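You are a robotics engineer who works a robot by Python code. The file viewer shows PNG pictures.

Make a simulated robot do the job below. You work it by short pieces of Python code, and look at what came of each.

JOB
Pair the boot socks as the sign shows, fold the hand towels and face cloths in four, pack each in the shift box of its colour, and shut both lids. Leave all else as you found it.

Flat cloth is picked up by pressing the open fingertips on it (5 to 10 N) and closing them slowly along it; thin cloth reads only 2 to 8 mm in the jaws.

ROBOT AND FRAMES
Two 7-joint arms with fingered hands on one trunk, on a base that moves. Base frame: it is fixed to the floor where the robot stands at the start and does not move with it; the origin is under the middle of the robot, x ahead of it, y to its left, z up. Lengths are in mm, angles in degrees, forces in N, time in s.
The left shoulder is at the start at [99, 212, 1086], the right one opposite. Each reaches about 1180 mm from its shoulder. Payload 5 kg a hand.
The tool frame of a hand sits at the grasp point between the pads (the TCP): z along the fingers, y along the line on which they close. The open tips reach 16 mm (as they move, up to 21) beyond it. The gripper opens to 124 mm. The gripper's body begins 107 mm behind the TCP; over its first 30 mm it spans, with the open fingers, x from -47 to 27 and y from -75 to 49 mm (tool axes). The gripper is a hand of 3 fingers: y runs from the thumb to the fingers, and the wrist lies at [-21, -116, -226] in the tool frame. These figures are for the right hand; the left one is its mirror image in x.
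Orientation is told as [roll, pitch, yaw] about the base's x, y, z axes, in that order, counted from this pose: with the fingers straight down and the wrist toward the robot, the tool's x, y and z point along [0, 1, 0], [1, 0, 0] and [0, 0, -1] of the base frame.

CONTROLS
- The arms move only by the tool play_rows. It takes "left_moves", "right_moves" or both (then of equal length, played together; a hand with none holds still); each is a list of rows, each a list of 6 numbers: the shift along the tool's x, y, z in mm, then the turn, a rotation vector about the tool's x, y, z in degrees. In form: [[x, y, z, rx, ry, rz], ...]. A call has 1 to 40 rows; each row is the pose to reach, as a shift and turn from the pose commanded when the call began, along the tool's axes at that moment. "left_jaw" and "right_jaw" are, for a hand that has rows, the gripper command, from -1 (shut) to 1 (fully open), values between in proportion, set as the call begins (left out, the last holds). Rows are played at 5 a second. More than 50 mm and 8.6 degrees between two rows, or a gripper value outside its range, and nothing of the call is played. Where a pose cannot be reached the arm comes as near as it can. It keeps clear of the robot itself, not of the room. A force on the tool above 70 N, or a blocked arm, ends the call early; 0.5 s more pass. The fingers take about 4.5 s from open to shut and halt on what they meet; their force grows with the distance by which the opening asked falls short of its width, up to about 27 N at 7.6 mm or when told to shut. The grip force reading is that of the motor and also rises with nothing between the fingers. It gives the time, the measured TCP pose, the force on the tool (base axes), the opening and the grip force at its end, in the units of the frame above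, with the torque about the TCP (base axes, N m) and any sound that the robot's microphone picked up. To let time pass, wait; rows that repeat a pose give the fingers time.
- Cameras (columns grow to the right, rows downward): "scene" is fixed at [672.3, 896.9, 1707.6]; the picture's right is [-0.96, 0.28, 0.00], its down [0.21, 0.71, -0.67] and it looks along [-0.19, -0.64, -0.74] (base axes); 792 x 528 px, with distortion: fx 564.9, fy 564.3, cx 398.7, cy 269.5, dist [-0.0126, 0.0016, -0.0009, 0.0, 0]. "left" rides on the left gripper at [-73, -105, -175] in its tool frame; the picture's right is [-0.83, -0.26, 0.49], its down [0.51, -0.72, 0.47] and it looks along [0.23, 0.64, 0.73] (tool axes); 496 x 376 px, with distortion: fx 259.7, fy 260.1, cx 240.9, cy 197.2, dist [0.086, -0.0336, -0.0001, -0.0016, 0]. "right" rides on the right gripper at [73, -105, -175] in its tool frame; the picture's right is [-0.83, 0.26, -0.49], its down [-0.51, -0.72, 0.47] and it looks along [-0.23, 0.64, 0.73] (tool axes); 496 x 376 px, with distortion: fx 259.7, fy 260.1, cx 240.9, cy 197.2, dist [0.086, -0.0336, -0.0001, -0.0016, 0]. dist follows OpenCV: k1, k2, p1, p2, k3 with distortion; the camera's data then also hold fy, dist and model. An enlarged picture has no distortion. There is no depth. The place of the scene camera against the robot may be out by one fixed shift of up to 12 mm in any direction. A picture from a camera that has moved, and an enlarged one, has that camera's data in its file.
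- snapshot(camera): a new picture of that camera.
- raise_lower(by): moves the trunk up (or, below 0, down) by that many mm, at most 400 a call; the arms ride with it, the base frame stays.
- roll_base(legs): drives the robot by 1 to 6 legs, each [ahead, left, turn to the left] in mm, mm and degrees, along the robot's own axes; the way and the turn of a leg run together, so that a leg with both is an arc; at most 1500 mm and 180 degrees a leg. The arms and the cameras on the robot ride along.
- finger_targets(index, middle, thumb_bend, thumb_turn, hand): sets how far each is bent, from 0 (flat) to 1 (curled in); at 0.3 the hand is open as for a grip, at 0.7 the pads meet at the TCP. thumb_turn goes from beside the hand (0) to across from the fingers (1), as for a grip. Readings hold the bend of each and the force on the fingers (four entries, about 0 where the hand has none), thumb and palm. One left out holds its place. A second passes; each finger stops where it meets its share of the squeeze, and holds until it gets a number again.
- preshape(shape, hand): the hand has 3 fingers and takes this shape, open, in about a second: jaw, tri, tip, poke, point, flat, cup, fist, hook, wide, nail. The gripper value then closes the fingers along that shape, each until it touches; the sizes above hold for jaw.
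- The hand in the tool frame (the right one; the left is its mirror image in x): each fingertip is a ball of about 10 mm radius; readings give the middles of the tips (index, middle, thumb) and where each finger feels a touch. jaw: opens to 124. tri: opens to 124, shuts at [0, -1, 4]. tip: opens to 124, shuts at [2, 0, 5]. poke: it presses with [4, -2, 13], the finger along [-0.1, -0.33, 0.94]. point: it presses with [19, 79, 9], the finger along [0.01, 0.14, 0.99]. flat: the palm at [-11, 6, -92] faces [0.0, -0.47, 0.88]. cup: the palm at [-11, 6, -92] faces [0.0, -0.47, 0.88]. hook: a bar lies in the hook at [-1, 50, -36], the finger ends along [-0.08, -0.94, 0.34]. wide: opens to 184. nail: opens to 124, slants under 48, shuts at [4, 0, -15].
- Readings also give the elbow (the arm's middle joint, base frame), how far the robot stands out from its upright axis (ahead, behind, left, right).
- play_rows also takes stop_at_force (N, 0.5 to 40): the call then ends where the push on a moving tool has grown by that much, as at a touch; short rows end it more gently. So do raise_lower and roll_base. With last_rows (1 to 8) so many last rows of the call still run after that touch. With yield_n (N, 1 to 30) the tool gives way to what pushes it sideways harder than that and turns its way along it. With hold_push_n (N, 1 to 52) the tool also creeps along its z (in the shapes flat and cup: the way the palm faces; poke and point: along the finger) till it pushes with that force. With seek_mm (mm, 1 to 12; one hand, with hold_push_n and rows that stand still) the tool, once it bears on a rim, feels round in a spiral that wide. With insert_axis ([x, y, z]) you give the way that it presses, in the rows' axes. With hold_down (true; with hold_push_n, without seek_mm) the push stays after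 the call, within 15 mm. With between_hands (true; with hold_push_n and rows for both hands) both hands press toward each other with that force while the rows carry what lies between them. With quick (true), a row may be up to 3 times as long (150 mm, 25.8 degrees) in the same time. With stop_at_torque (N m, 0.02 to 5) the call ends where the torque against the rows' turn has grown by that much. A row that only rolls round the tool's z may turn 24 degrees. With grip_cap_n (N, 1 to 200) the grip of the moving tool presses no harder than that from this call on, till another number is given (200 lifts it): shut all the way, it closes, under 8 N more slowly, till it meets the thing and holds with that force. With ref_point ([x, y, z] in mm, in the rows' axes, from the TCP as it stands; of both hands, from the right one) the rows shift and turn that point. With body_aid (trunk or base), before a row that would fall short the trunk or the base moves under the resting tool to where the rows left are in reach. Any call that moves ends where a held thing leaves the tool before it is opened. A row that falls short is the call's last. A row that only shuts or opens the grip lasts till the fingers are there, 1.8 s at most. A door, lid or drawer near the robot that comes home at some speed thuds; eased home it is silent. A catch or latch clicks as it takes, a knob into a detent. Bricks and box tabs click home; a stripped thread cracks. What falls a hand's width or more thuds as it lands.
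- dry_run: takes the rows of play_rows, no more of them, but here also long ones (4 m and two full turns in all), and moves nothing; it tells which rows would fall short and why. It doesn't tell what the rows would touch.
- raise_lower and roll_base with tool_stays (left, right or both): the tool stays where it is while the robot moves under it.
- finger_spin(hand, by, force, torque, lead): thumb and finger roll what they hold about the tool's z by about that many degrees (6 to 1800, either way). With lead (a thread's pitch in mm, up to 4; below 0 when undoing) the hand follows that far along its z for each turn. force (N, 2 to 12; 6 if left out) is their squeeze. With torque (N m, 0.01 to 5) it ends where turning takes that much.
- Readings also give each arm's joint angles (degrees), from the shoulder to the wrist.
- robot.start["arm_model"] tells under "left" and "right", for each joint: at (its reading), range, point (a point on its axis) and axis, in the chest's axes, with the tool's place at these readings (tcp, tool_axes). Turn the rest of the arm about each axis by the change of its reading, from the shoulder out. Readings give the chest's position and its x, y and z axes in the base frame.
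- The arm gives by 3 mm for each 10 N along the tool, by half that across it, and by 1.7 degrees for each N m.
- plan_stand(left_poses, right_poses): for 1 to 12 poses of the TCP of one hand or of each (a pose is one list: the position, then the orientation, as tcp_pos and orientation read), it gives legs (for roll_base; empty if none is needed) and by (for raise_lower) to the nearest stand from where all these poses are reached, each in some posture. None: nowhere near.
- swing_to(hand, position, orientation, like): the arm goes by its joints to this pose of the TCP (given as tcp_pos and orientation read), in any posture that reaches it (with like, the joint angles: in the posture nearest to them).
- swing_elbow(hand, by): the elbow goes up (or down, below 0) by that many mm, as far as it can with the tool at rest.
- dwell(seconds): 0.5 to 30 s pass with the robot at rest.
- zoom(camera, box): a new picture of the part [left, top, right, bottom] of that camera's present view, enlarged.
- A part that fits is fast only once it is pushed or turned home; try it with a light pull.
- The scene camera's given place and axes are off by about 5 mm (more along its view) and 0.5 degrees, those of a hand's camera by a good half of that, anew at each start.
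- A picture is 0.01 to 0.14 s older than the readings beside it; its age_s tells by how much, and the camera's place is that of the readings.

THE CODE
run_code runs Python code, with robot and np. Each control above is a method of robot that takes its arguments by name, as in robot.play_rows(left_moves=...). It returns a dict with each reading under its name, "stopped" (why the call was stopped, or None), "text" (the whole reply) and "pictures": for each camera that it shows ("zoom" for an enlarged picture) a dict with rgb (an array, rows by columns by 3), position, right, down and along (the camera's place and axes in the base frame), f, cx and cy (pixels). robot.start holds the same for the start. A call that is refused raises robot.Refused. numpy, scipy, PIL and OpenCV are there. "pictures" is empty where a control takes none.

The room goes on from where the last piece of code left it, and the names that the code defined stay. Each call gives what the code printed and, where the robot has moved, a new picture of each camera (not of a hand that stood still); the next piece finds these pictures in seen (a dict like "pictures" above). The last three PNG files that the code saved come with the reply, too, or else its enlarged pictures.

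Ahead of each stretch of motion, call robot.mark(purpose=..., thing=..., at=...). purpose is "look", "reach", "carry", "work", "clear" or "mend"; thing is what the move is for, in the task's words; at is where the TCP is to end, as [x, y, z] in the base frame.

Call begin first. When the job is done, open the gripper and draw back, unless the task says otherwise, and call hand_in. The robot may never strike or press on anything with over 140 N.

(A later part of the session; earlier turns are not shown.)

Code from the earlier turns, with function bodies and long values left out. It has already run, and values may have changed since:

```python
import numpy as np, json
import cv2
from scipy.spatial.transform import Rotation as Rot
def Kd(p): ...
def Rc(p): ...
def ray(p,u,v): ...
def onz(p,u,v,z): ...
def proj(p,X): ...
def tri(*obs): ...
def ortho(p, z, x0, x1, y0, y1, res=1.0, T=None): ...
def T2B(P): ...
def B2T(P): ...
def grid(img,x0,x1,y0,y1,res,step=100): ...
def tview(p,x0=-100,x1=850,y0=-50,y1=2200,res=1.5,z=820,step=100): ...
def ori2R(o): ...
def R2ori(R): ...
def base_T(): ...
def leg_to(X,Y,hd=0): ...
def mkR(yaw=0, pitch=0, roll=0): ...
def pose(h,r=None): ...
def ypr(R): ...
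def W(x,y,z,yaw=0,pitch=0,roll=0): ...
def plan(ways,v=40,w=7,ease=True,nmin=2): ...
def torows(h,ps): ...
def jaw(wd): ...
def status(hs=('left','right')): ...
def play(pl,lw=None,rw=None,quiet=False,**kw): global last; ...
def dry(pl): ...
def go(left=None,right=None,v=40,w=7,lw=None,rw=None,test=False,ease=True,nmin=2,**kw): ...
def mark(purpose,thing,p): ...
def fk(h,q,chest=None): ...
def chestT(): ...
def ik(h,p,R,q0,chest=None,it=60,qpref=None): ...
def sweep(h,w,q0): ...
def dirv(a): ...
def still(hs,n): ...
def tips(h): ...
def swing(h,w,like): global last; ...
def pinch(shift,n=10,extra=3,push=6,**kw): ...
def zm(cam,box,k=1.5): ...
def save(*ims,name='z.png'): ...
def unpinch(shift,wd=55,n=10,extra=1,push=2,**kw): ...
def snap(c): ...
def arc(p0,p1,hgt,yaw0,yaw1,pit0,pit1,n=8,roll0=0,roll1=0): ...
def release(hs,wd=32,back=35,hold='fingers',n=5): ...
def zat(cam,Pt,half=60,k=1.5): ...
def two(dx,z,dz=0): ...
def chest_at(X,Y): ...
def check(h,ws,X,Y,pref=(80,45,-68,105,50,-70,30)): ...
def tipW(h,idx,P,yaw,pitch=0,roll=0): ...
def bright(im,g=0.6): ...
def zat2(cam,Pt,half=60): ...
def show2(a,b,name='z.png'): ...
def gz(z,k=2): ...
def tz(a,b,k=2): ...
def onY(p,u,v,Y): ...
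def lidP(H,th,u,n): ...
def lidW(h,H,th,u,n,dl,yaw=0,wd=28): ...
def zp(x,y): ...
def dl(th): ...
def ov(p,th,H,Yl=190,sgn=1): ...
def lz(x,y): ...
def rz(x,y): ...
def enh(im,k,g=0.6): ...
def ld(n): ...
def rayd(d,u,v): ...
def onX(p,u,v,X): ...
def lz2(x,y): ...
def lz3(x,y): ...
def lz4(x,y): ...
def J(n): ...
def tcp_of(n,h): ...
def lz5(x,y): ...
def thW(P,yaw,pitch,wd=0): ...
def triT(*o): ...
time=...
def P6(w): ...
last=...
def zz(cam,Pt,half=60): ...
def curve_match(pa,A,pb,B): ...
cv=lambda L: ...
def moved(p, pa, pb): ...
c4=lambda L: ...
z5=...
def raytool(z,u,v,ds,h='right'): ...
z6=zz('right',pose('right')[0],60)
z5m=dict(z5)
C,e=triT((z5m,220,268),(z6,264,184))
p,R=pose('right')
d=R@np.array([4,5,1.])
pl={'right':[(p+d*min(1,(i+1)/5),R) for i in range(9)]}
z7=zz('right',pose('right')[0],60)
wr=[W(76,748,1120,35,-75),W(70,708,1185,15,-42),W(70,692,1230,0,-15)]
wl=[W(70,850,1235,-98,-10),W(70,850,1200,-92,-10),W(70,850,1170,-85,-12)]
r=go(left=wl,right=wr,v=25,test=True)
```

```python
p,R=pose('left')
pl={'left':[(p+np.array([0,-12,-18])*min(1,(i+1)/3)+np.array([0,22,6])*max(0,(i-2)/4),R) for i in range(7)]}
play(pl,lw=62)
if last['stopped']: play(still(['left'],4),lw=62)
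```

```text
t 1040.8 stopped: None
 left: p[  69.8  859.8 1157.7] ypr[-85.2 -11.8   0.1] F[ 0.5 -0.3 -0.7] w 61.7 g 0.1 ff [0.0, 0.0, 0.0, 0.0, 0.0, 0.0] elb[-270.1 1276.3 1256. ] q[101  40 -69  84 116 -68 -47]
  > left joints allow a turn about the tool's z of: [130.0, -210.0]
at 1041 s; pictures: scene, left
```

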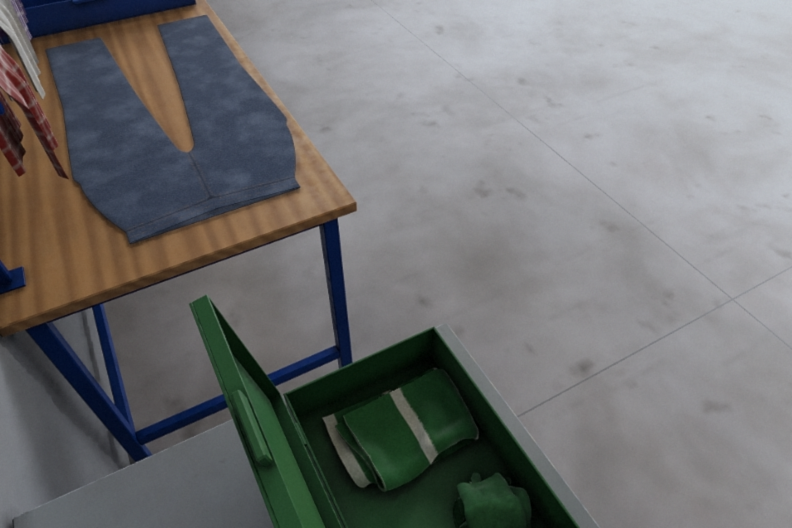

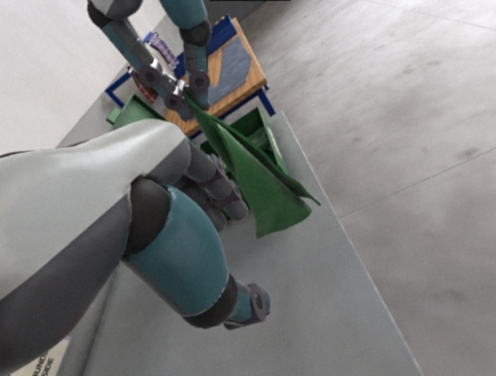

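```python
zl1=zz('left',[60,700,1030],90); zr1=zz('right',[60,700,1080],70)
save(enh(zl1['rgb'],2,0.7),enh(zr1['rgb'],2,0.7),name='n13.png')
```

```text
at 1045 s; pictures: n13.png
```

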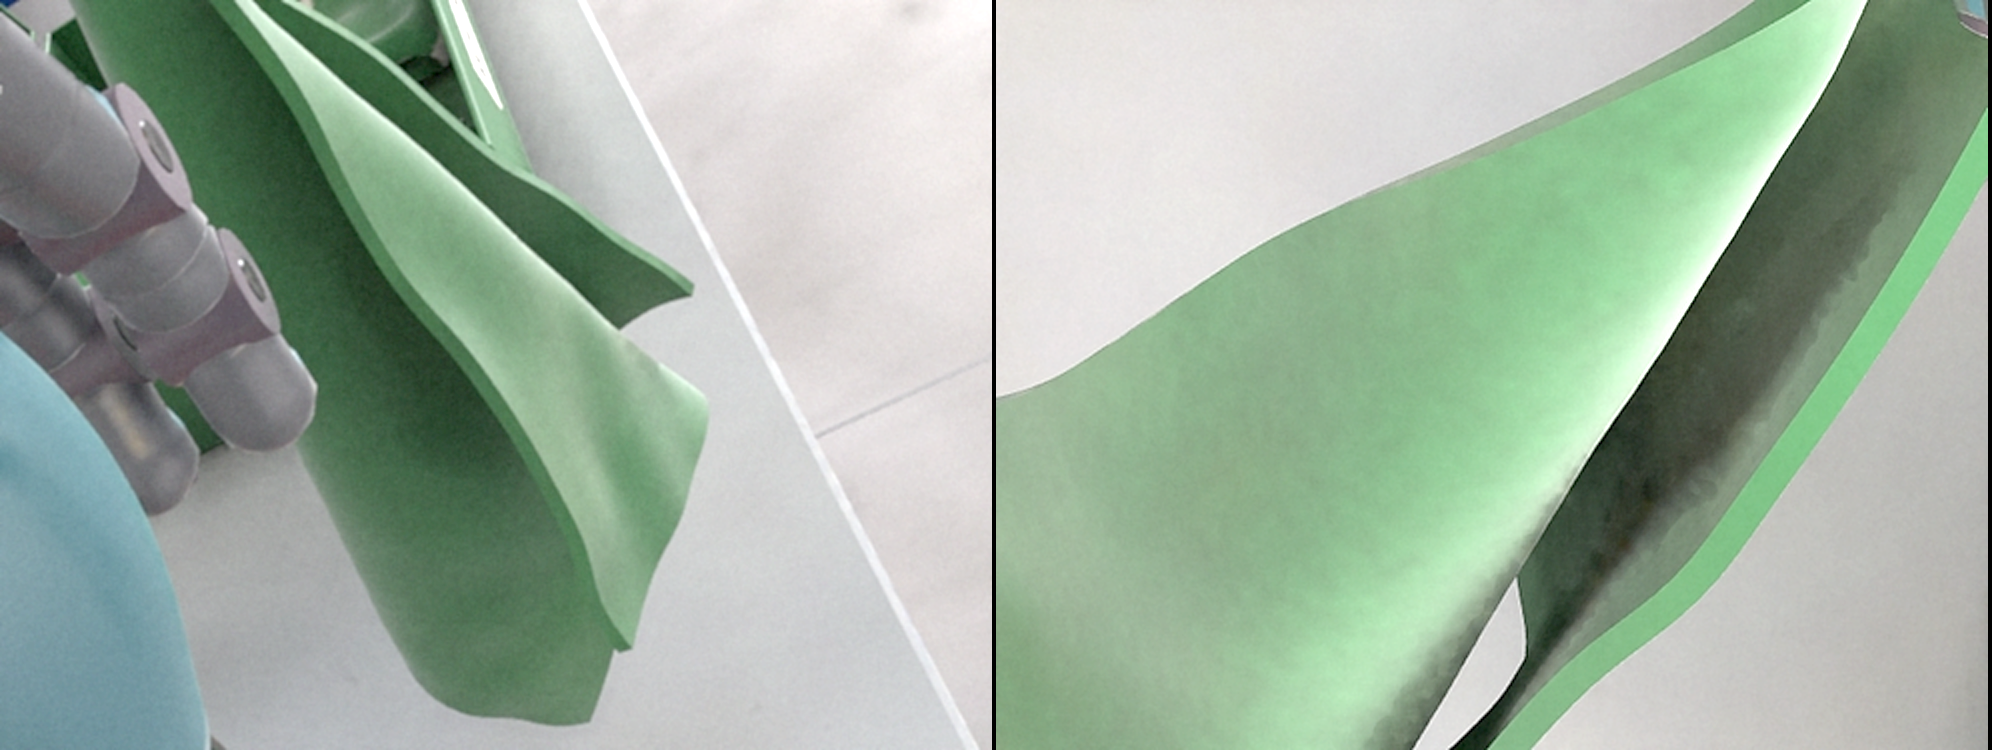

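```python
pRa=snap('right'); pLa=snap('left')
zr1=robot.zoom(camera='right',box=[60,215,260,366])['pictures']['zoom']
save(enh(pRa['rgb'],2,0.7),enh(zr1['rgb'],2,0.7),name='n14.png')
```

```text
at 1049 s; pictures: n14.png
```

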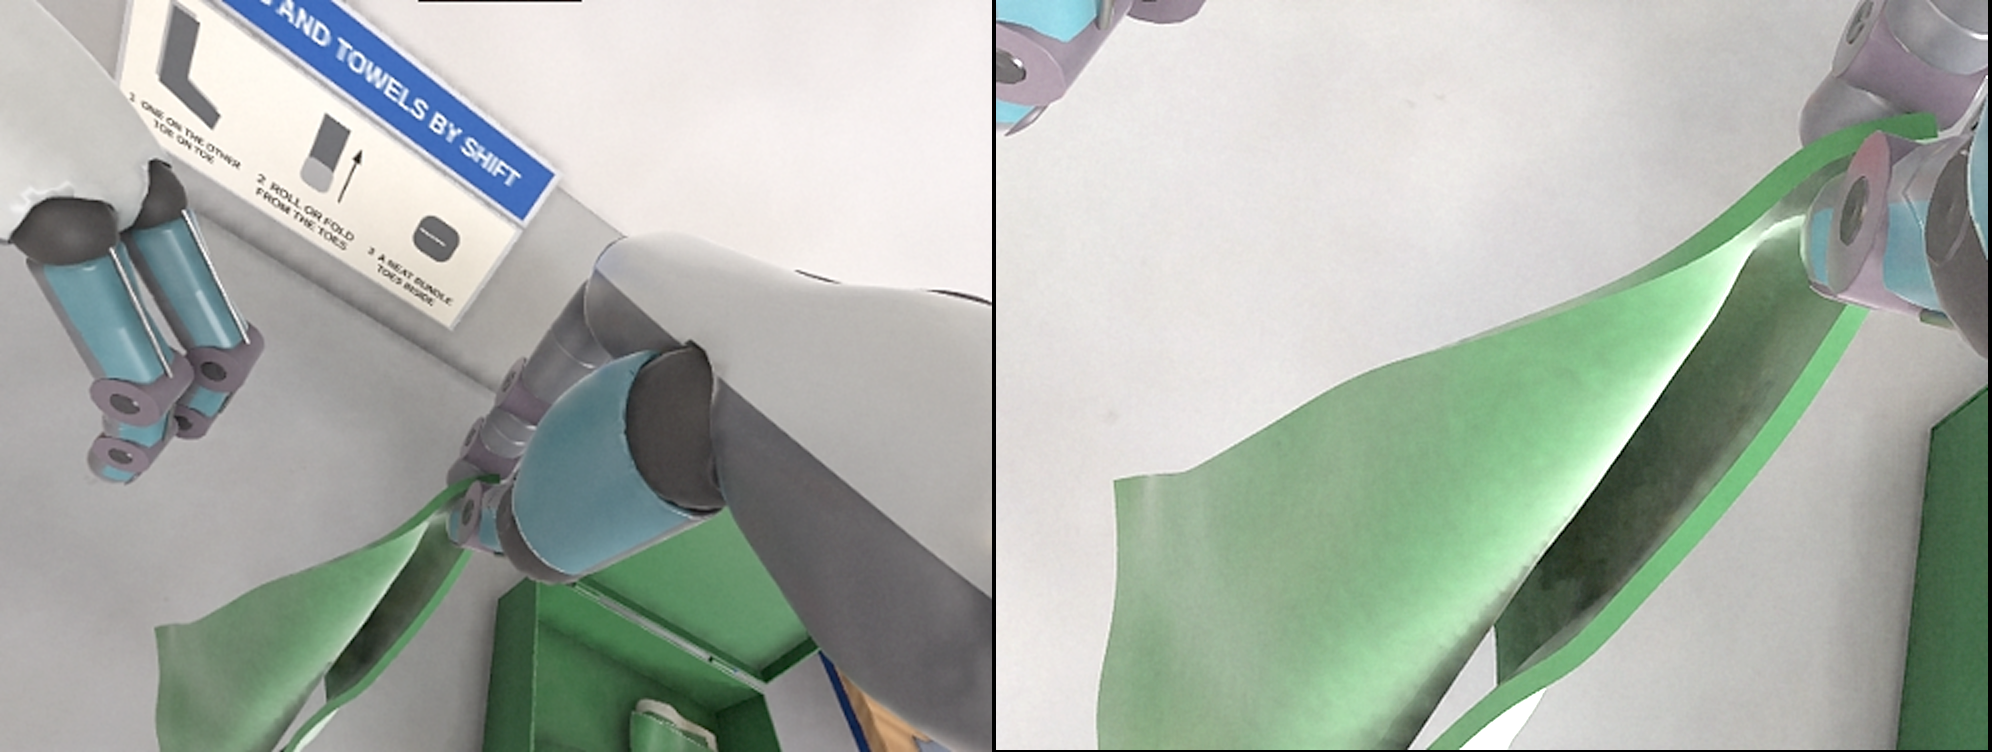

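```python
zl1=zz('left',[60,700,1030],90); zr1=robot.zoom(camera='right',box=[60,215,260,366])['pictures']['zoom']
print('corner',triT((zl1,312.5,324),(zr1,59,240)))
print('top edge'); curve_match(zl1,c4([(605,610),(585,555),(555,490),(510,410),(440,325)]),zr1,cv([(1114,480),(1186,471),(1270,425),(1360,376),(1450,347),(1600,292)]))
print('other edge'); curve_match(zl1,c4([(640,610),(660,560),(685,505),(700,460)]),zr1,cv([(1114,480),(1116,560),(1103,650),(1097,750),(1097,850)]))
save(enh(zl1['rgb'],2,0.7),enh(zr1['rgb'],2,0.7),name='n15.png')
```

```text
corner (array([  66.2,  779.4, 1011.8]), [11.7, 11.7])
top edge
[302.5 305. ] [ 59. 240.] (array([  62.6,  778.3, 1025.6]), [9.5, 9.5])
[292.5 277.5] [ 59. 240.] (array([  56.6,  777.1, 1044.6]), [7.4, 7.4])
[277.5 245. ] [ 59. 240.] (array([  50.6,  775.8, 1066. ]), [4.5, 4.5])
[255. 205.] [ 59. 240.] (array([  44.4,  774.3, 1091. ]), [0.3, 0.3])
[220.  162.5] [113.8 225.2] (array([  48.8,  760.1, 1109.1]), [0.1, 0.1])
other edge
[320. 305.] [ 53.4 326.7] (array([ 53.6, 757.9, 985.3]), [0.1, 0.1])
[330. 280.] [ 52.2 347.4] (array([ 42.2, 754. , 996.3]), [0.0, 0.0])
[342.5 252.5] [ 50.5 375. ] (array([  29.4,  749.1, 1006.5]), [0.1, 0.1])
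[350. 230.] [ 50.5 395.7] (array([  20.3,  745.4, 1015.7]), [0.0, 0.0])
at 1051 s; pictures: n15.png
```

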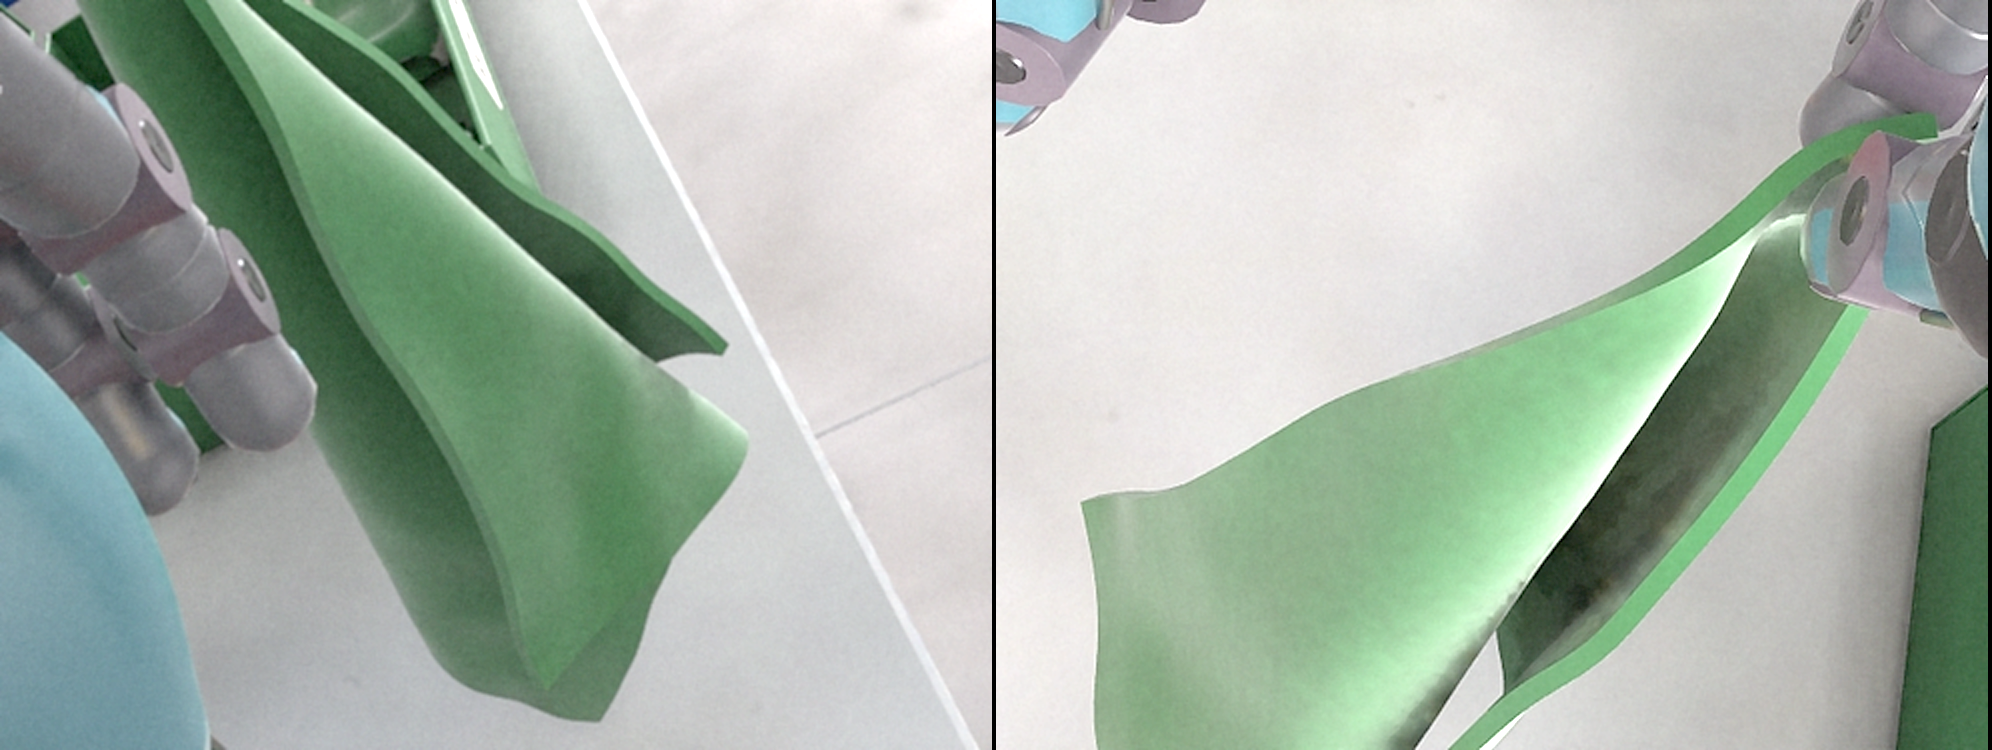

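```python
def settle(cam,n=8):
    a=None
    for i in range(n):
        r_=robot.snapshot(camera=cam); b=r_['pictures'][cam]['rgb'].astype(float)
        m=(b[...,1]>b[...,0]*1.25)
        if a is not None:
            dd=int((cv2.erode((m^a).astype(np.uint8),np.ones((2,2),np.uint8))).sum()); print(dd,end=' ')
            if dd<25: break
        a=m; time.sleep(1.2)
settle('right')
zl1=zz('left',[60,700,1030],90); zr1=robot.zoom(camera='right',box=[60,215,260,366])['pictures']['zoom']
save(enh(zl1['rgb'],2,0.7),enh(zr1['rgb'],2,0.7),name='n16.png')
```

```text
39 30 35 21
at 1051 s; pictures: n16.png
```

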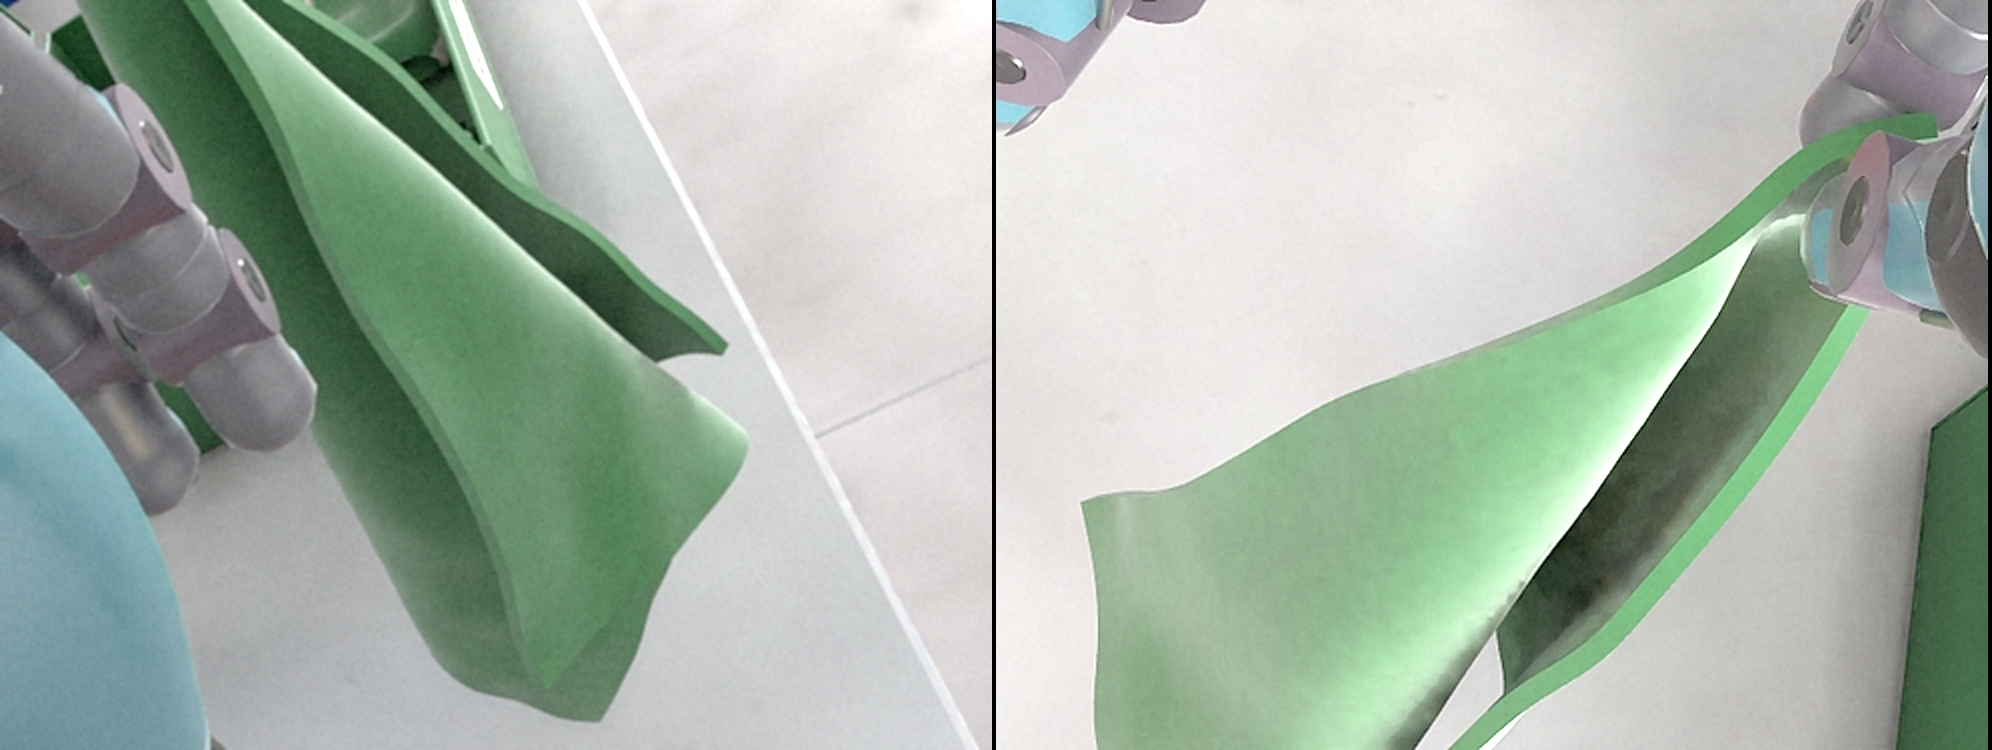

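```python
print('corner',triT((zl1,273,344),(zr1,43,251)))
print('top edge'); curve_match(zl1,c4([(524,650),(512,600),(495,540),(465,480),(420,400),(360,315)]),zr1,cv([(1082,502),(1170,490),(1250,450),(1330,403),(1420,372),(1600,300)]))
print('other edge'); curve_match(zl1,c4([(575,655),(610,620),(660,570),(700,515),(740,462)]),zr1,cv([(1082,502),(1097,570),(1097,650),(1096,750),(1096,900)]))
print('other corner', triT((zl1,362,175),(pRa,140,380)))
```

```text
corner (array([  77.8,  780.3, 1001. ]), [1.9, 1.9])
top edge
[262. 325.] [ 74.9 246.7] (array([  81.7,  768.8, 1004.4]), [0.1, 0.1])
[256. 300.] [ 82.4 245.6] (array([  76.1,  766. , 1021.4]), [0.0, 0.0])
[247.5 270. ] [ 92.5 242.2] (array([  70.3,  763. , 1041.5]), [0.1, 0.1])
[232.5 240. ] [109.1 234. ] (array([  67.5,  758.9, 1061. ]), [0.0, 0.0])
[210. 200.] [135.3 220.1] (array([  65.3,  753.1, 1085.5]), [0.1, 0.1])
[180.  157.5] [171.7 199.9] (array([  65.9,  745.8, 1110.3]), [0.1, 0.1])
other edge
[287.5 327.5] [ 46.4 266.2] (array([  69.5,  775.3, 1002.9]), [0.0, 0.0])
[305. 310.] [ 50.5 298.8] (array([ 59.5, 765.8, 997.5]), [0.1, 0.1])
[330. 285.] [ 50.3 345.7] (array([ 43.4, 755. , 993.7]), [0.0, 0.0])
[350.  257.5] [ 50.  387.9] (array([ 28. , 746.1, 996.4]), [0.1, 0.1])
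[370. 231.] [ 50.  431.9] (array([ 13. , 737.4, 998.8]), [0.1, 0.1])
other corner (array([  21.2,  688.9, 1001.2]), [19.0, 19.0])
at 1051 s; pictures: none, as the robot has not moved
```

```python
def fromzy(z,y):
    z=np.array(z,float); z/=np.linalg.norm(z); y=np.array(y,float); y-=z*(y@z); y/=np.linalg.norm(y)
    return np.stack([np.cross(y,z),y,z],1)
B=np.array([78,780,1000.]); et=np.array([-.17,-.33,.93]); eo=np.array([-.81,-.58,-.08])
G=B+17*et+19*eo
for nm,zv,yv in [('a',[-.76,-.55,-.38],[.57,-.77,-.1]),('b',[-.6,-.68,-.42],[.72,-.65,-.05])]:
    Rg=fromzy(zv,yv); print(nm,G,ypr(Rg),'wrist',G+Rg@[21,-116,-226])
    r=go(left=[(G-Rg[:,2]*70,Rg),(G,Rg)],test=True)
```

```text
a [  59.7  763.4 1014.3] [-51.9   5.3 -67.8] wrist [ 163.3  983.4 1090.6]
dry 14 rows: every row is in reach
left fingertips at the last pose, as now bent (base frame): [[323.0, 1018.0, 1018.0], [327.0, 1027.0, 995.0], [261.0, 1075.0, 1018.0]]
b [  59.7  763.4 1014.3] [-40.4   2.2 -65.1] wrist [ 112.3  999.5 1094.6]
dry 14 rows: every row is in reach
left fingertips at the last pose, as now bent (base frame): [[328.0, 1024.0, 1020.0], [333.0, 1034.0, 997.0], [257.0, 1067.0, 1015.0]]
at 1051 s; pictures: scene
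```

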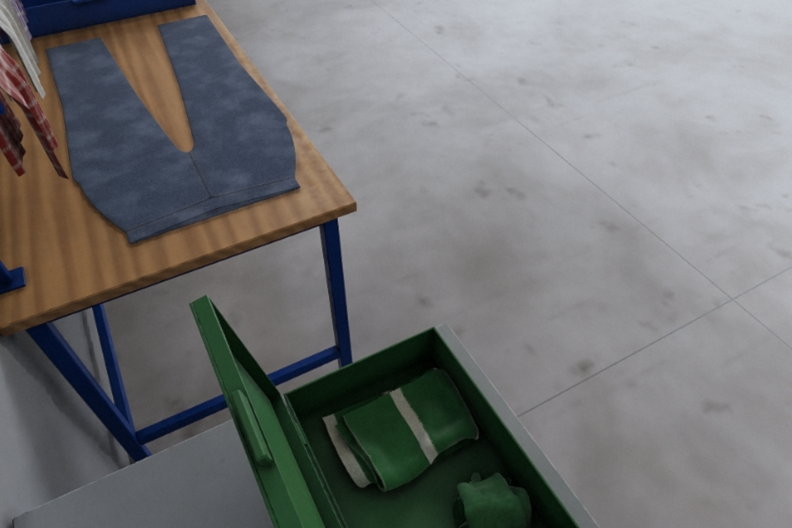

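```python
Rg=fromzy([-.72,-.59,-.38],[.62,-.76,-.08])
Rm=mkR(-66,-3,-38)
w=[(np.array([108,850,1085.]),Rm),(G-Rg[:,2]*62,Rg)]
r=go(left=w,test=True)
if 'every row' in r['text']:
    mark('reach','green face cloth',G)
    go(left=w,v=28,lw=36)
    zl2=zz('left',[70,775,1010],60); zr2=robot.zoom(camera='right',box=[30,225,230,376])['pictures']['zoom']
    save(enh(zl2['rgb'],2,0.7),enh(zr2['rgb'],2,0.7),name='n17.png')
```

```text
dry 13 rows: every row is in reach
left fingertips at the last pose, as now bent (base frame): [[360.0, 1065.0, 1042.0], [364.0, 1073.0, 1019.0], [295.0, 1118.0, 1040.0]]
t 1054.3 stopped: None
 left: p[ 104.5  799.1 1039. ] ypr[-48.8   3.7 -67.8] F[ 0.9  0.3 -0.2] w 35.6 g 0.0 ff [0.0, 0.1, 0.0, 0.1, 0.1, 0.0] elb[-226.  1156.9 1159.1] q[ 90  24 -71  49 140 -78 -11]
  > left joints allow a turn about the tool's z of: [30.0, -110.0]
at 1055 s; pictures: scene, left, n17.png
```

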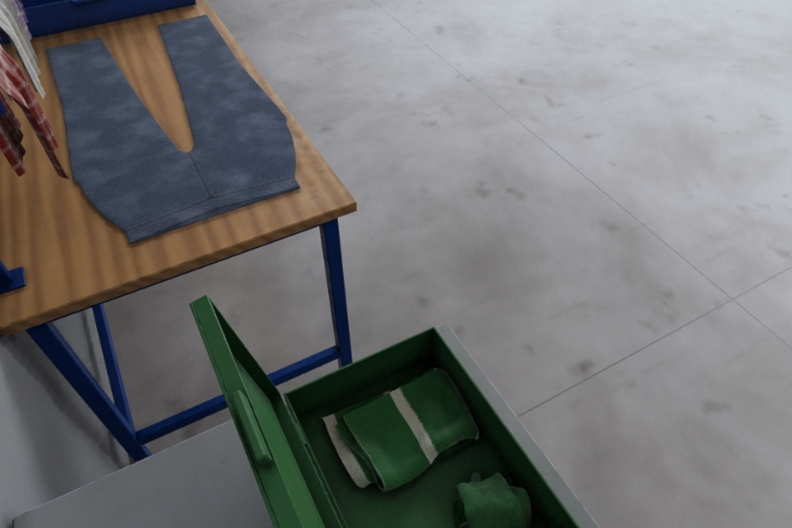

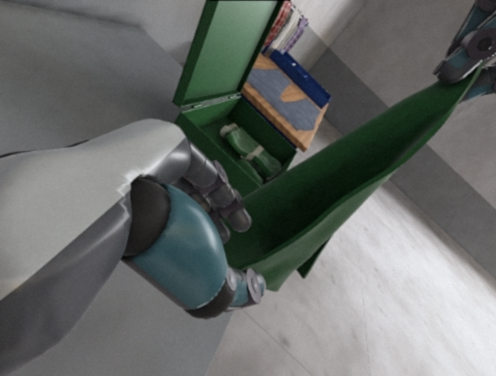

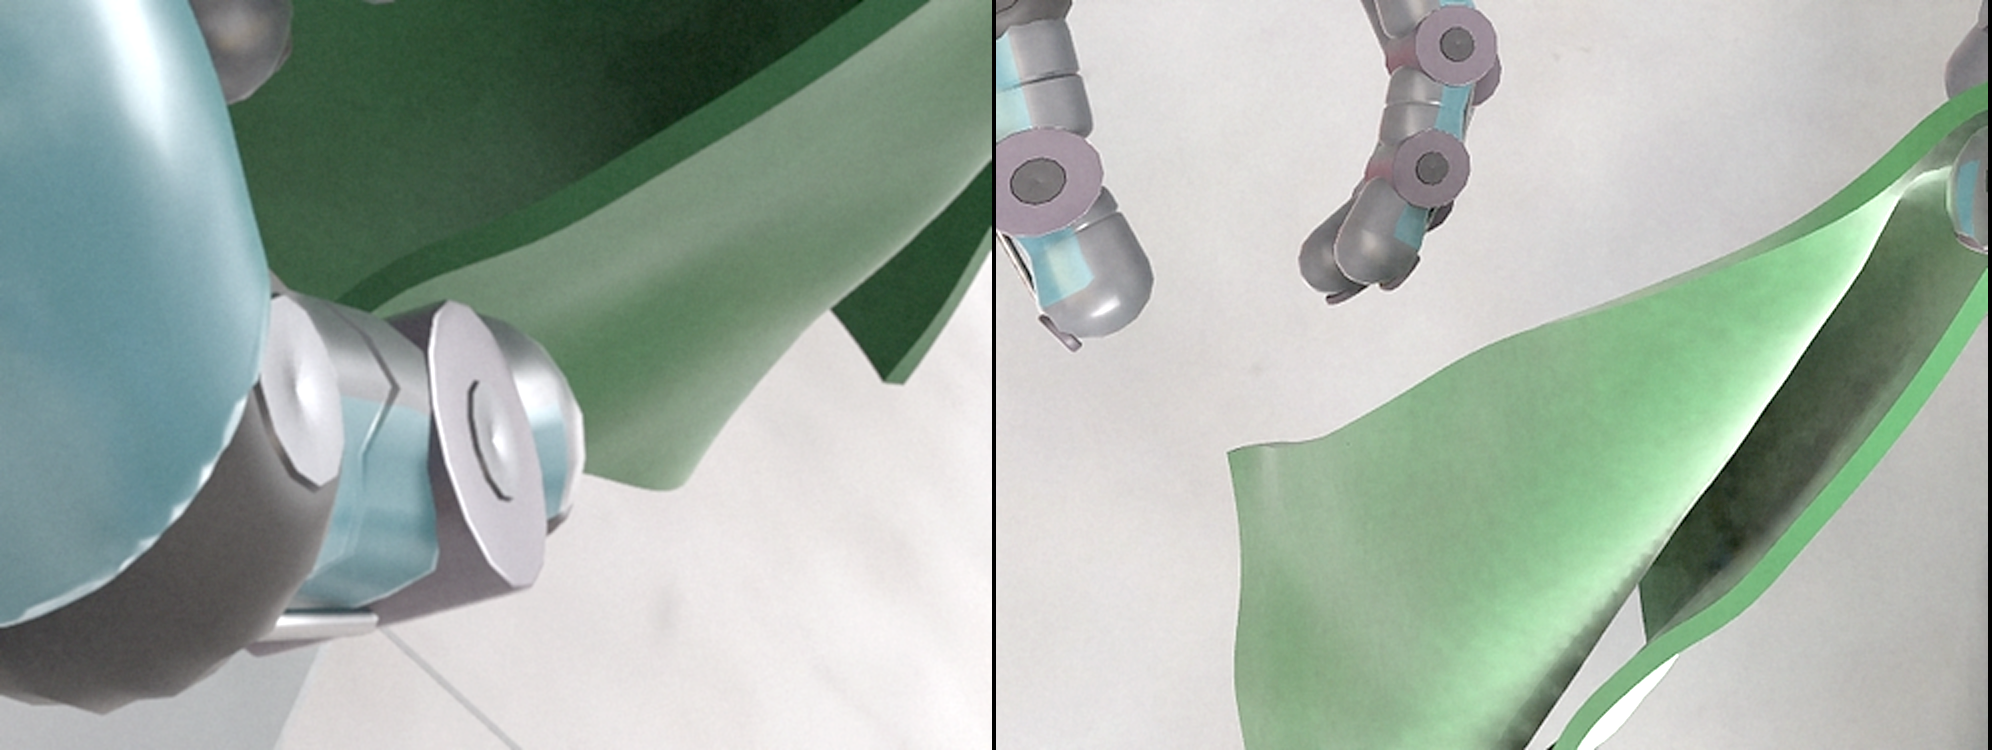

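```python
p,R=pose('left')
def cm(pa,A,pb,Bc):
    A=np.array(A,float);Bc=np.array(Bc,float); out=[]
    Bd=np.vstack([np.linspace(Bc[i],Bc[i+1],30) for i in range(len(Bc)-1)])
    for a in A:
        best=min(((sum(tri((pa,*a),(pb,*b))[1]),tuple(b)) for b in Bd)); X,e=triT((pa,*a),(pb,*best[1])); out.append((X,e))
    return out
for X,e in cm(zl1,c4([(540,685),(524,650),(512,600),(495,540),(465,480),(420,400)]),zl2,c4([(250,380),(345,305),(430,260),(520,230),(640,155),(780,75),(900,0)])): print(X,e,(R.T@(X-p)).round(1))
for t in tips('left'): print(proj(zr2,T2B(t))[0]*2+[996,0])
print(triT((zl1,273,344),(zr2,116,226)))
print(proj(zl2,T2B([78,780,1001]))*2)
```

```text
[ 85.7 767.8 986.2] [0.0, 0.0] [35.  14.5 51.8]
[ 83.8 764.1 998. ] [0.0, 0.0] [22.5 15.3 50.9]
[  78.3  760.7 1014.9] [0.0, 0.0] [ 4.6 13.2 50.5]
[  73.9  753.  1029.8] [0.0, 0.0] [-12.5  15.1  52.5]
[  70.6  750.3 1051.8] [0.0, 0.0] [-34.5  13.5  48.2]
[  68.6  740.3 1068. ] [4.4, 4.4] [-52.9  18.7  49.4]
[1393.4  246.4]
[1358.2  255.5]
[1119.1  289.2]
(array([  78.1,  780.6, 1001.6]), [1.5, 1.5])
[[385.6 395.2]]
at 1055 s; pictures: none, as the robot has not moved
```

```python
p,R=pose('left')
w=[(p+R@[6,9,28],Rg),(p+R@[8,9,69],Rg)]
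r=go(left=w,test=True)
if 'every row' in r['text']:
    go(left=w,v=16)
    zl3=zz('left',pose('left')[0],60); zr3=robot.zoom(camera='right',box=[30,225,230,376])['pictures']['zoom']
    save(enh(zl3['rgb'],2,0.7),enh(zr3['rgb'],2,0.7),name='n18.png')
```

```text
dry 4 rows: every row is in reach
left fingertips at the last pose, as now bent (base frame): [[319.0, 1020.0, 1008.0], [323.0, 1028.0, 987.0], [275.0, 1057.0, 1005.0]]
t 1056.3 stopped: None
 left: p[  62.7  754.2 1004.8] ypr[-49.3   4.1 -67.9] F[ 0.9  0.  -0.1] w 35.6 g 0.2 ff [0.1, 0.0, 0.0, 0.1, 0.1, 0.1] elb[-240.4 1170.2 1135. ] q[ 87  26 -73  59 139 -70  -9]
  > left joints allow a turn about the tool's z of: [50.0, -130.0]
at 1056 s; pictures: scene, left, n18.png
```

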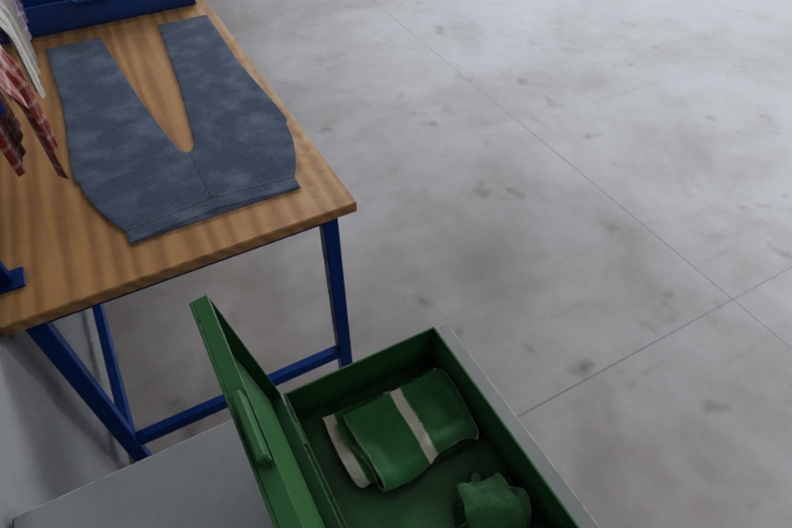

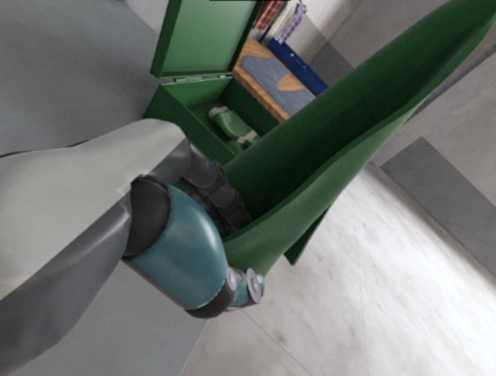

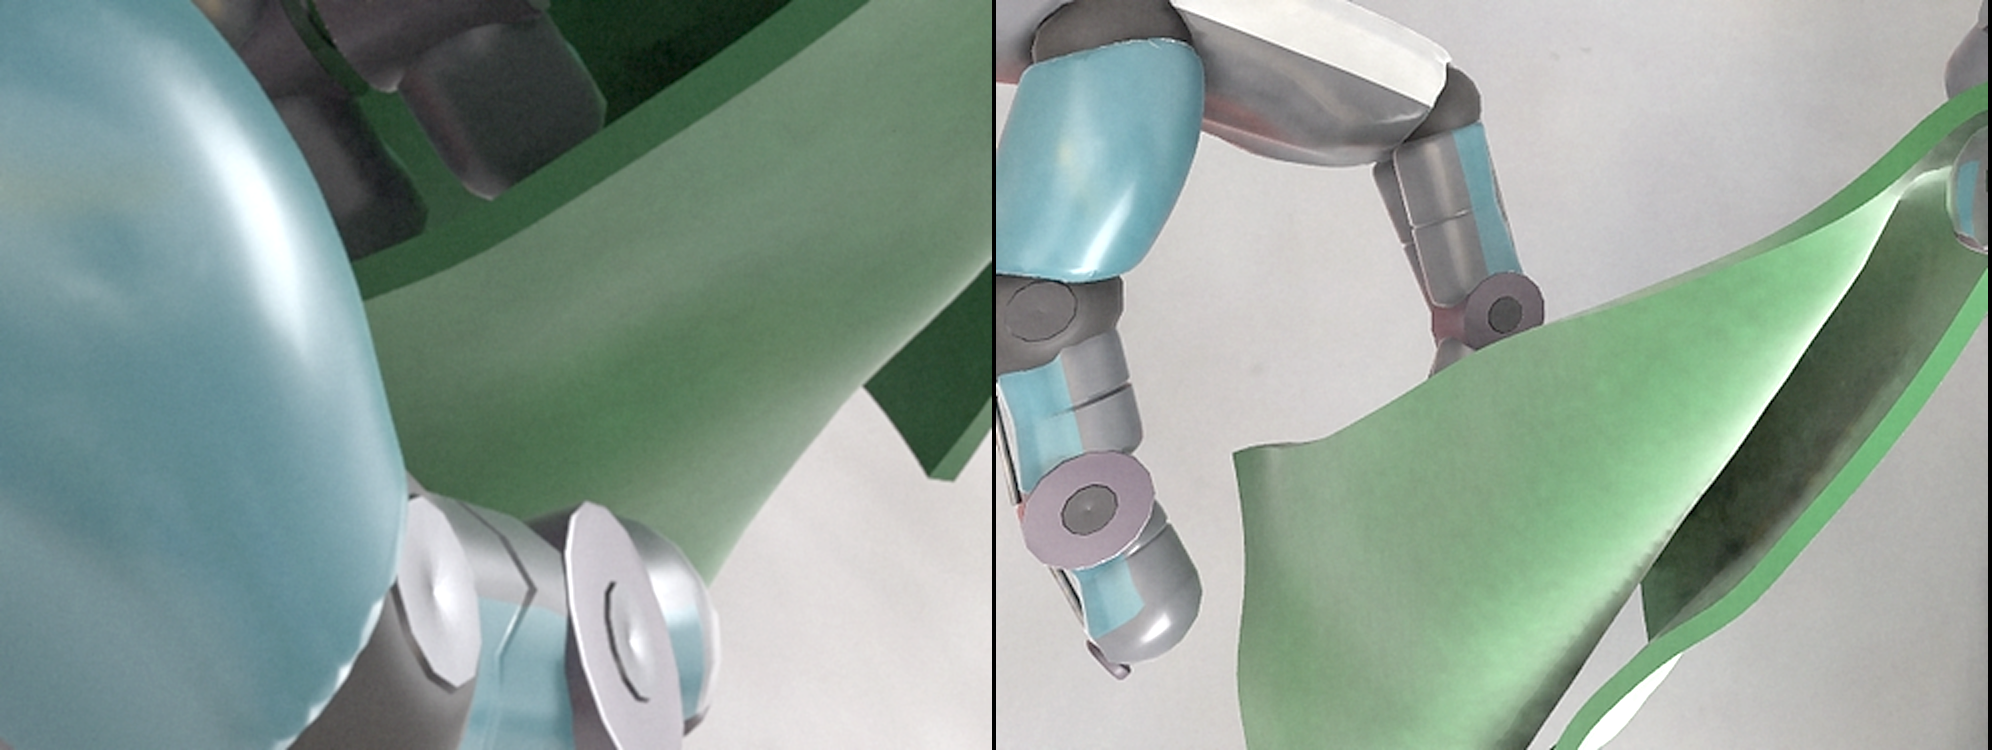

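```python
p,R=pose('left')
for X,e in cm(zl1,c4([(540,685),(524,650),(512,600),(495,540),(465,480)]),zl3,c4([(150,380),(250,320),(360,282),(450,248),(600,155),(870,0)])): print(X,e,(R.T@(X-p)).round(1))
play(still(['left'],9),lw=0)
zl4=zz('left',pose('left')[0],60); zr4=robot.zoom(camera='right',box=[30,225,230,376])['pictures']['zoom']
save(enh(zl4['rgb'],2,0.7),enh(zr4['rgb'],2,0.7),name='n19.png')
print(np.linalg.norm(pose('left')[0]-pose('right')[0]))
```

```text
[ 86.9 765.1 983. ] [0.5, 0.5] [ 29.2   9.1 -15.6]
[ 84.5 762.5 995.8] [0.0, 0.0] [ 16.    8.6 -17.2]
[  77.7  762.  1016.4] [0.0, 0.0] [ -4.8   3.  -19.7]
[  73.1  755.3 1032.6] [0.0, 0.0] [-22.8   4.  -18.6]
[  69.1  754.4 1056. ] [0.1, 0.1] [-45.7   0.4 -23.9]
t 1059.5 stopped: None
 left: p[  62.7  754.3 1004.6] ypr[-49.3   4.1 -67.9] F[ 0.8  0.  -0.2] w 0.0 g 27.4 ff [0.0, 0.0, 0.1, 0.1, 0.0, 0.0] elb[-240.4 1170.2 1135. ] q[ 86  26 -73  59 139 -70  -9]
  > left_mean force: [0.85, 0.16, -0.2]
  > right_mean force: [0.09, -0.56, -0.83]
  > left joints allow a turn about the tool's z of: [50.0, -130.0]
234.2896711338337
at 1060 s; pictures: scene, left, n19.png
```

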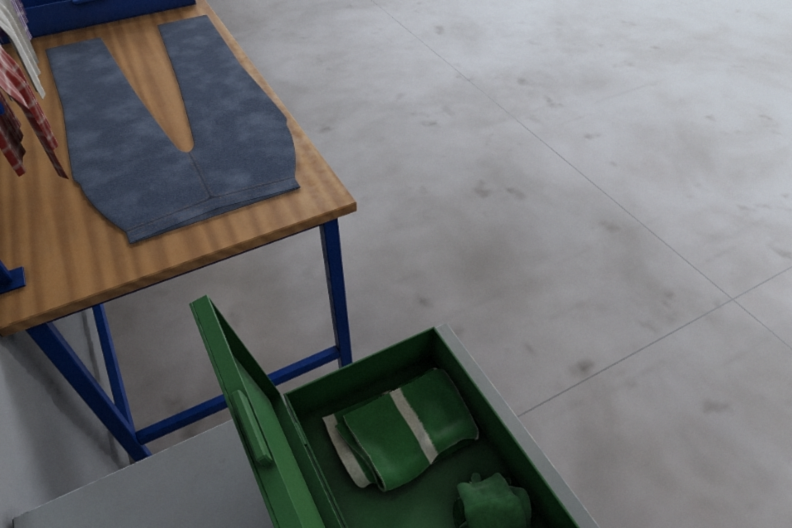

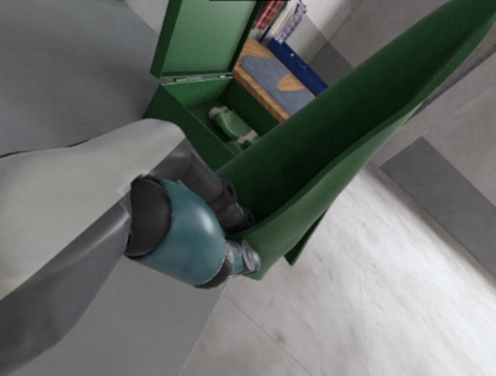

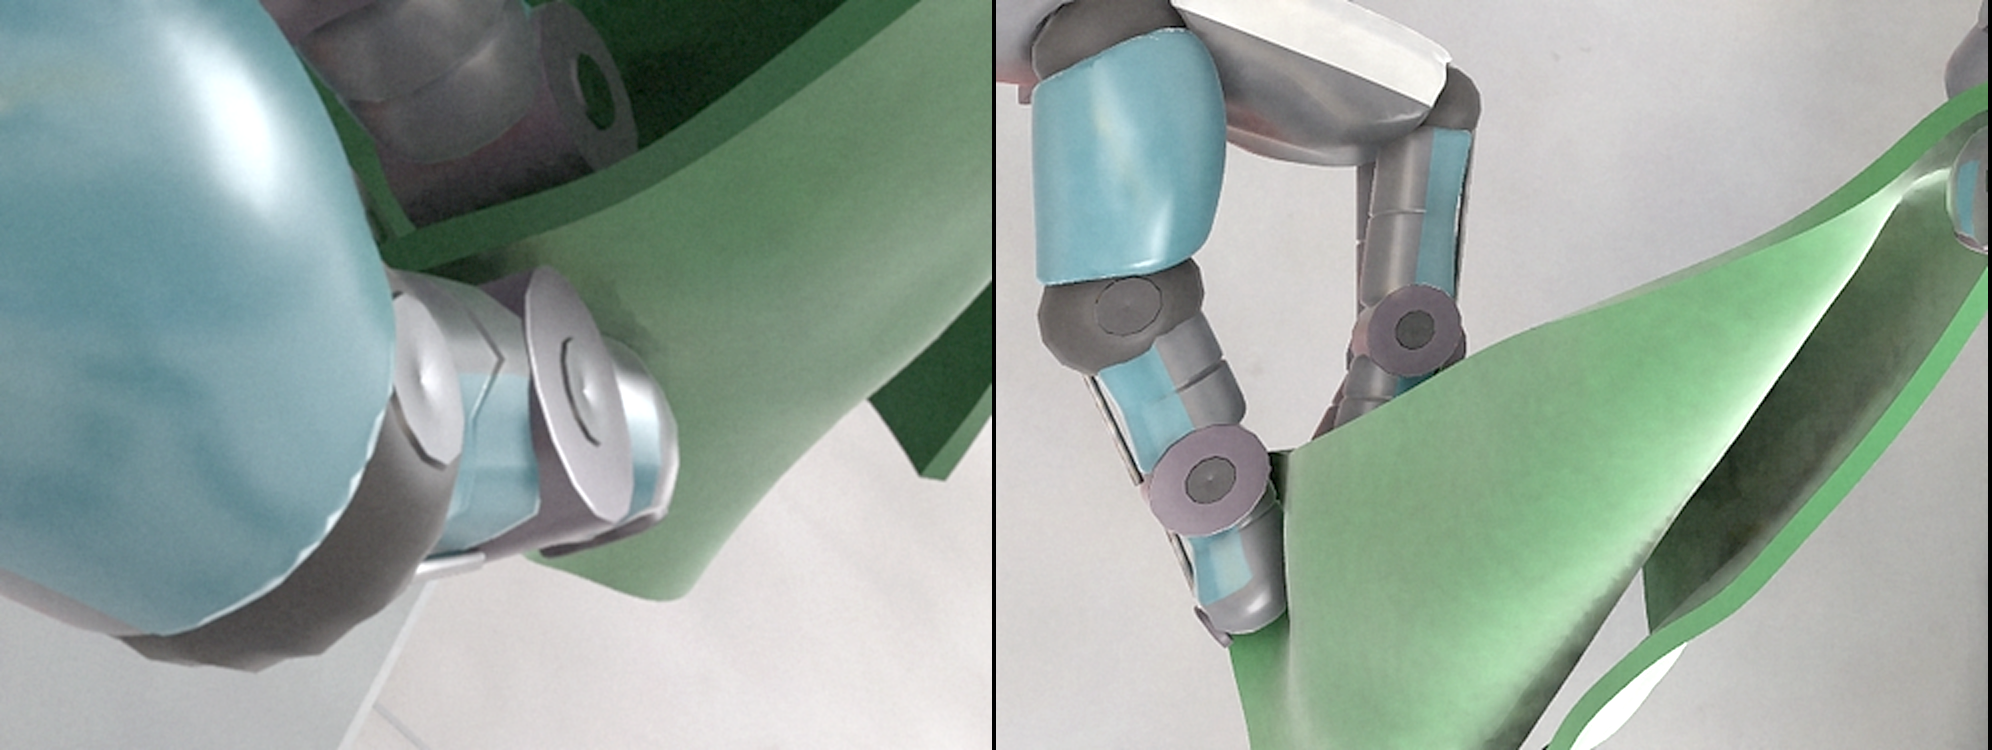

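```python
def rel(w,base):
    (bx,by),bh=base_T(); X,Y,hd=base
    M=Rot.from_euler('z',bh-hd,degrees=True).as_matrix()
    return (np.array([bx,by,0])+M@(w[0]-[X,Y,0]),M@w[1])
def pair(cx,cy,z,yaw,pitch,sep=229,dy=3,dr=2):
    a=np.radians(yaw); l=np.array([-np.sin(a),np.cos(a),0]); c=np.array([cx,cy,z],float)
    return W(*(c+l*sep/2),yaw-dy,pitch,-dr), W(*(c-l*sep/2),yaw+dy,pitch,dr)
def laypath(cx,Yh,zt=1065):
    return [(cx,Yh+60,zt+70,-10),(cx,Yh+88,zt+2,-10),(cx,Yh+15,zt-14,-13),(cx,Yh-95,zt-64,-17),(cx,Yh-225,900,-20),(cx,Yh-130,925,0),(cx,Yh-40,885,18),(cx,Yh,855,8),(cx,Yh+26,870,-4)]
def trybase(base,Yh,cx=85):
    L=[];Rr=[]
    (bx,by),bh=base_T()
    l,r_=pair(90,800,1150,0,-12); L.append(l); Rr.append(r_)
    for (x,y,z,pt) in laypath(cx,Yh):
        l,r_=pair(x,y,z,90,pt); L.append(rel(l,base)); Rr.append(rel(r_,base))
    r=robot.dry_run(left_moves=torows('left',L),right_moves=torows('right',Rr))
    print(base,Yh,'->',[l for l in r['text'].split('\n') if 'fingertips' not in l][:6])
for base,Yh in [((-610,775,35),1100),((-520,700,35),1100),((-520,600,45),1050),((-450,500,55),1000)]:
    try: trybase(base,Yh)
    except Exception as e: print(base,e)
```

```text
(-610, 775, 35) 1100 -> ['every row is in reach']
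(-520, 700, 35) 1100 -> ['every row is in reach']
(-520, 600, 45) 1050 -> ['every row is in reach']
(-450, 500, 55) 1000 -> ['every row is in reach']
at 1060 s; pictures: scene
```

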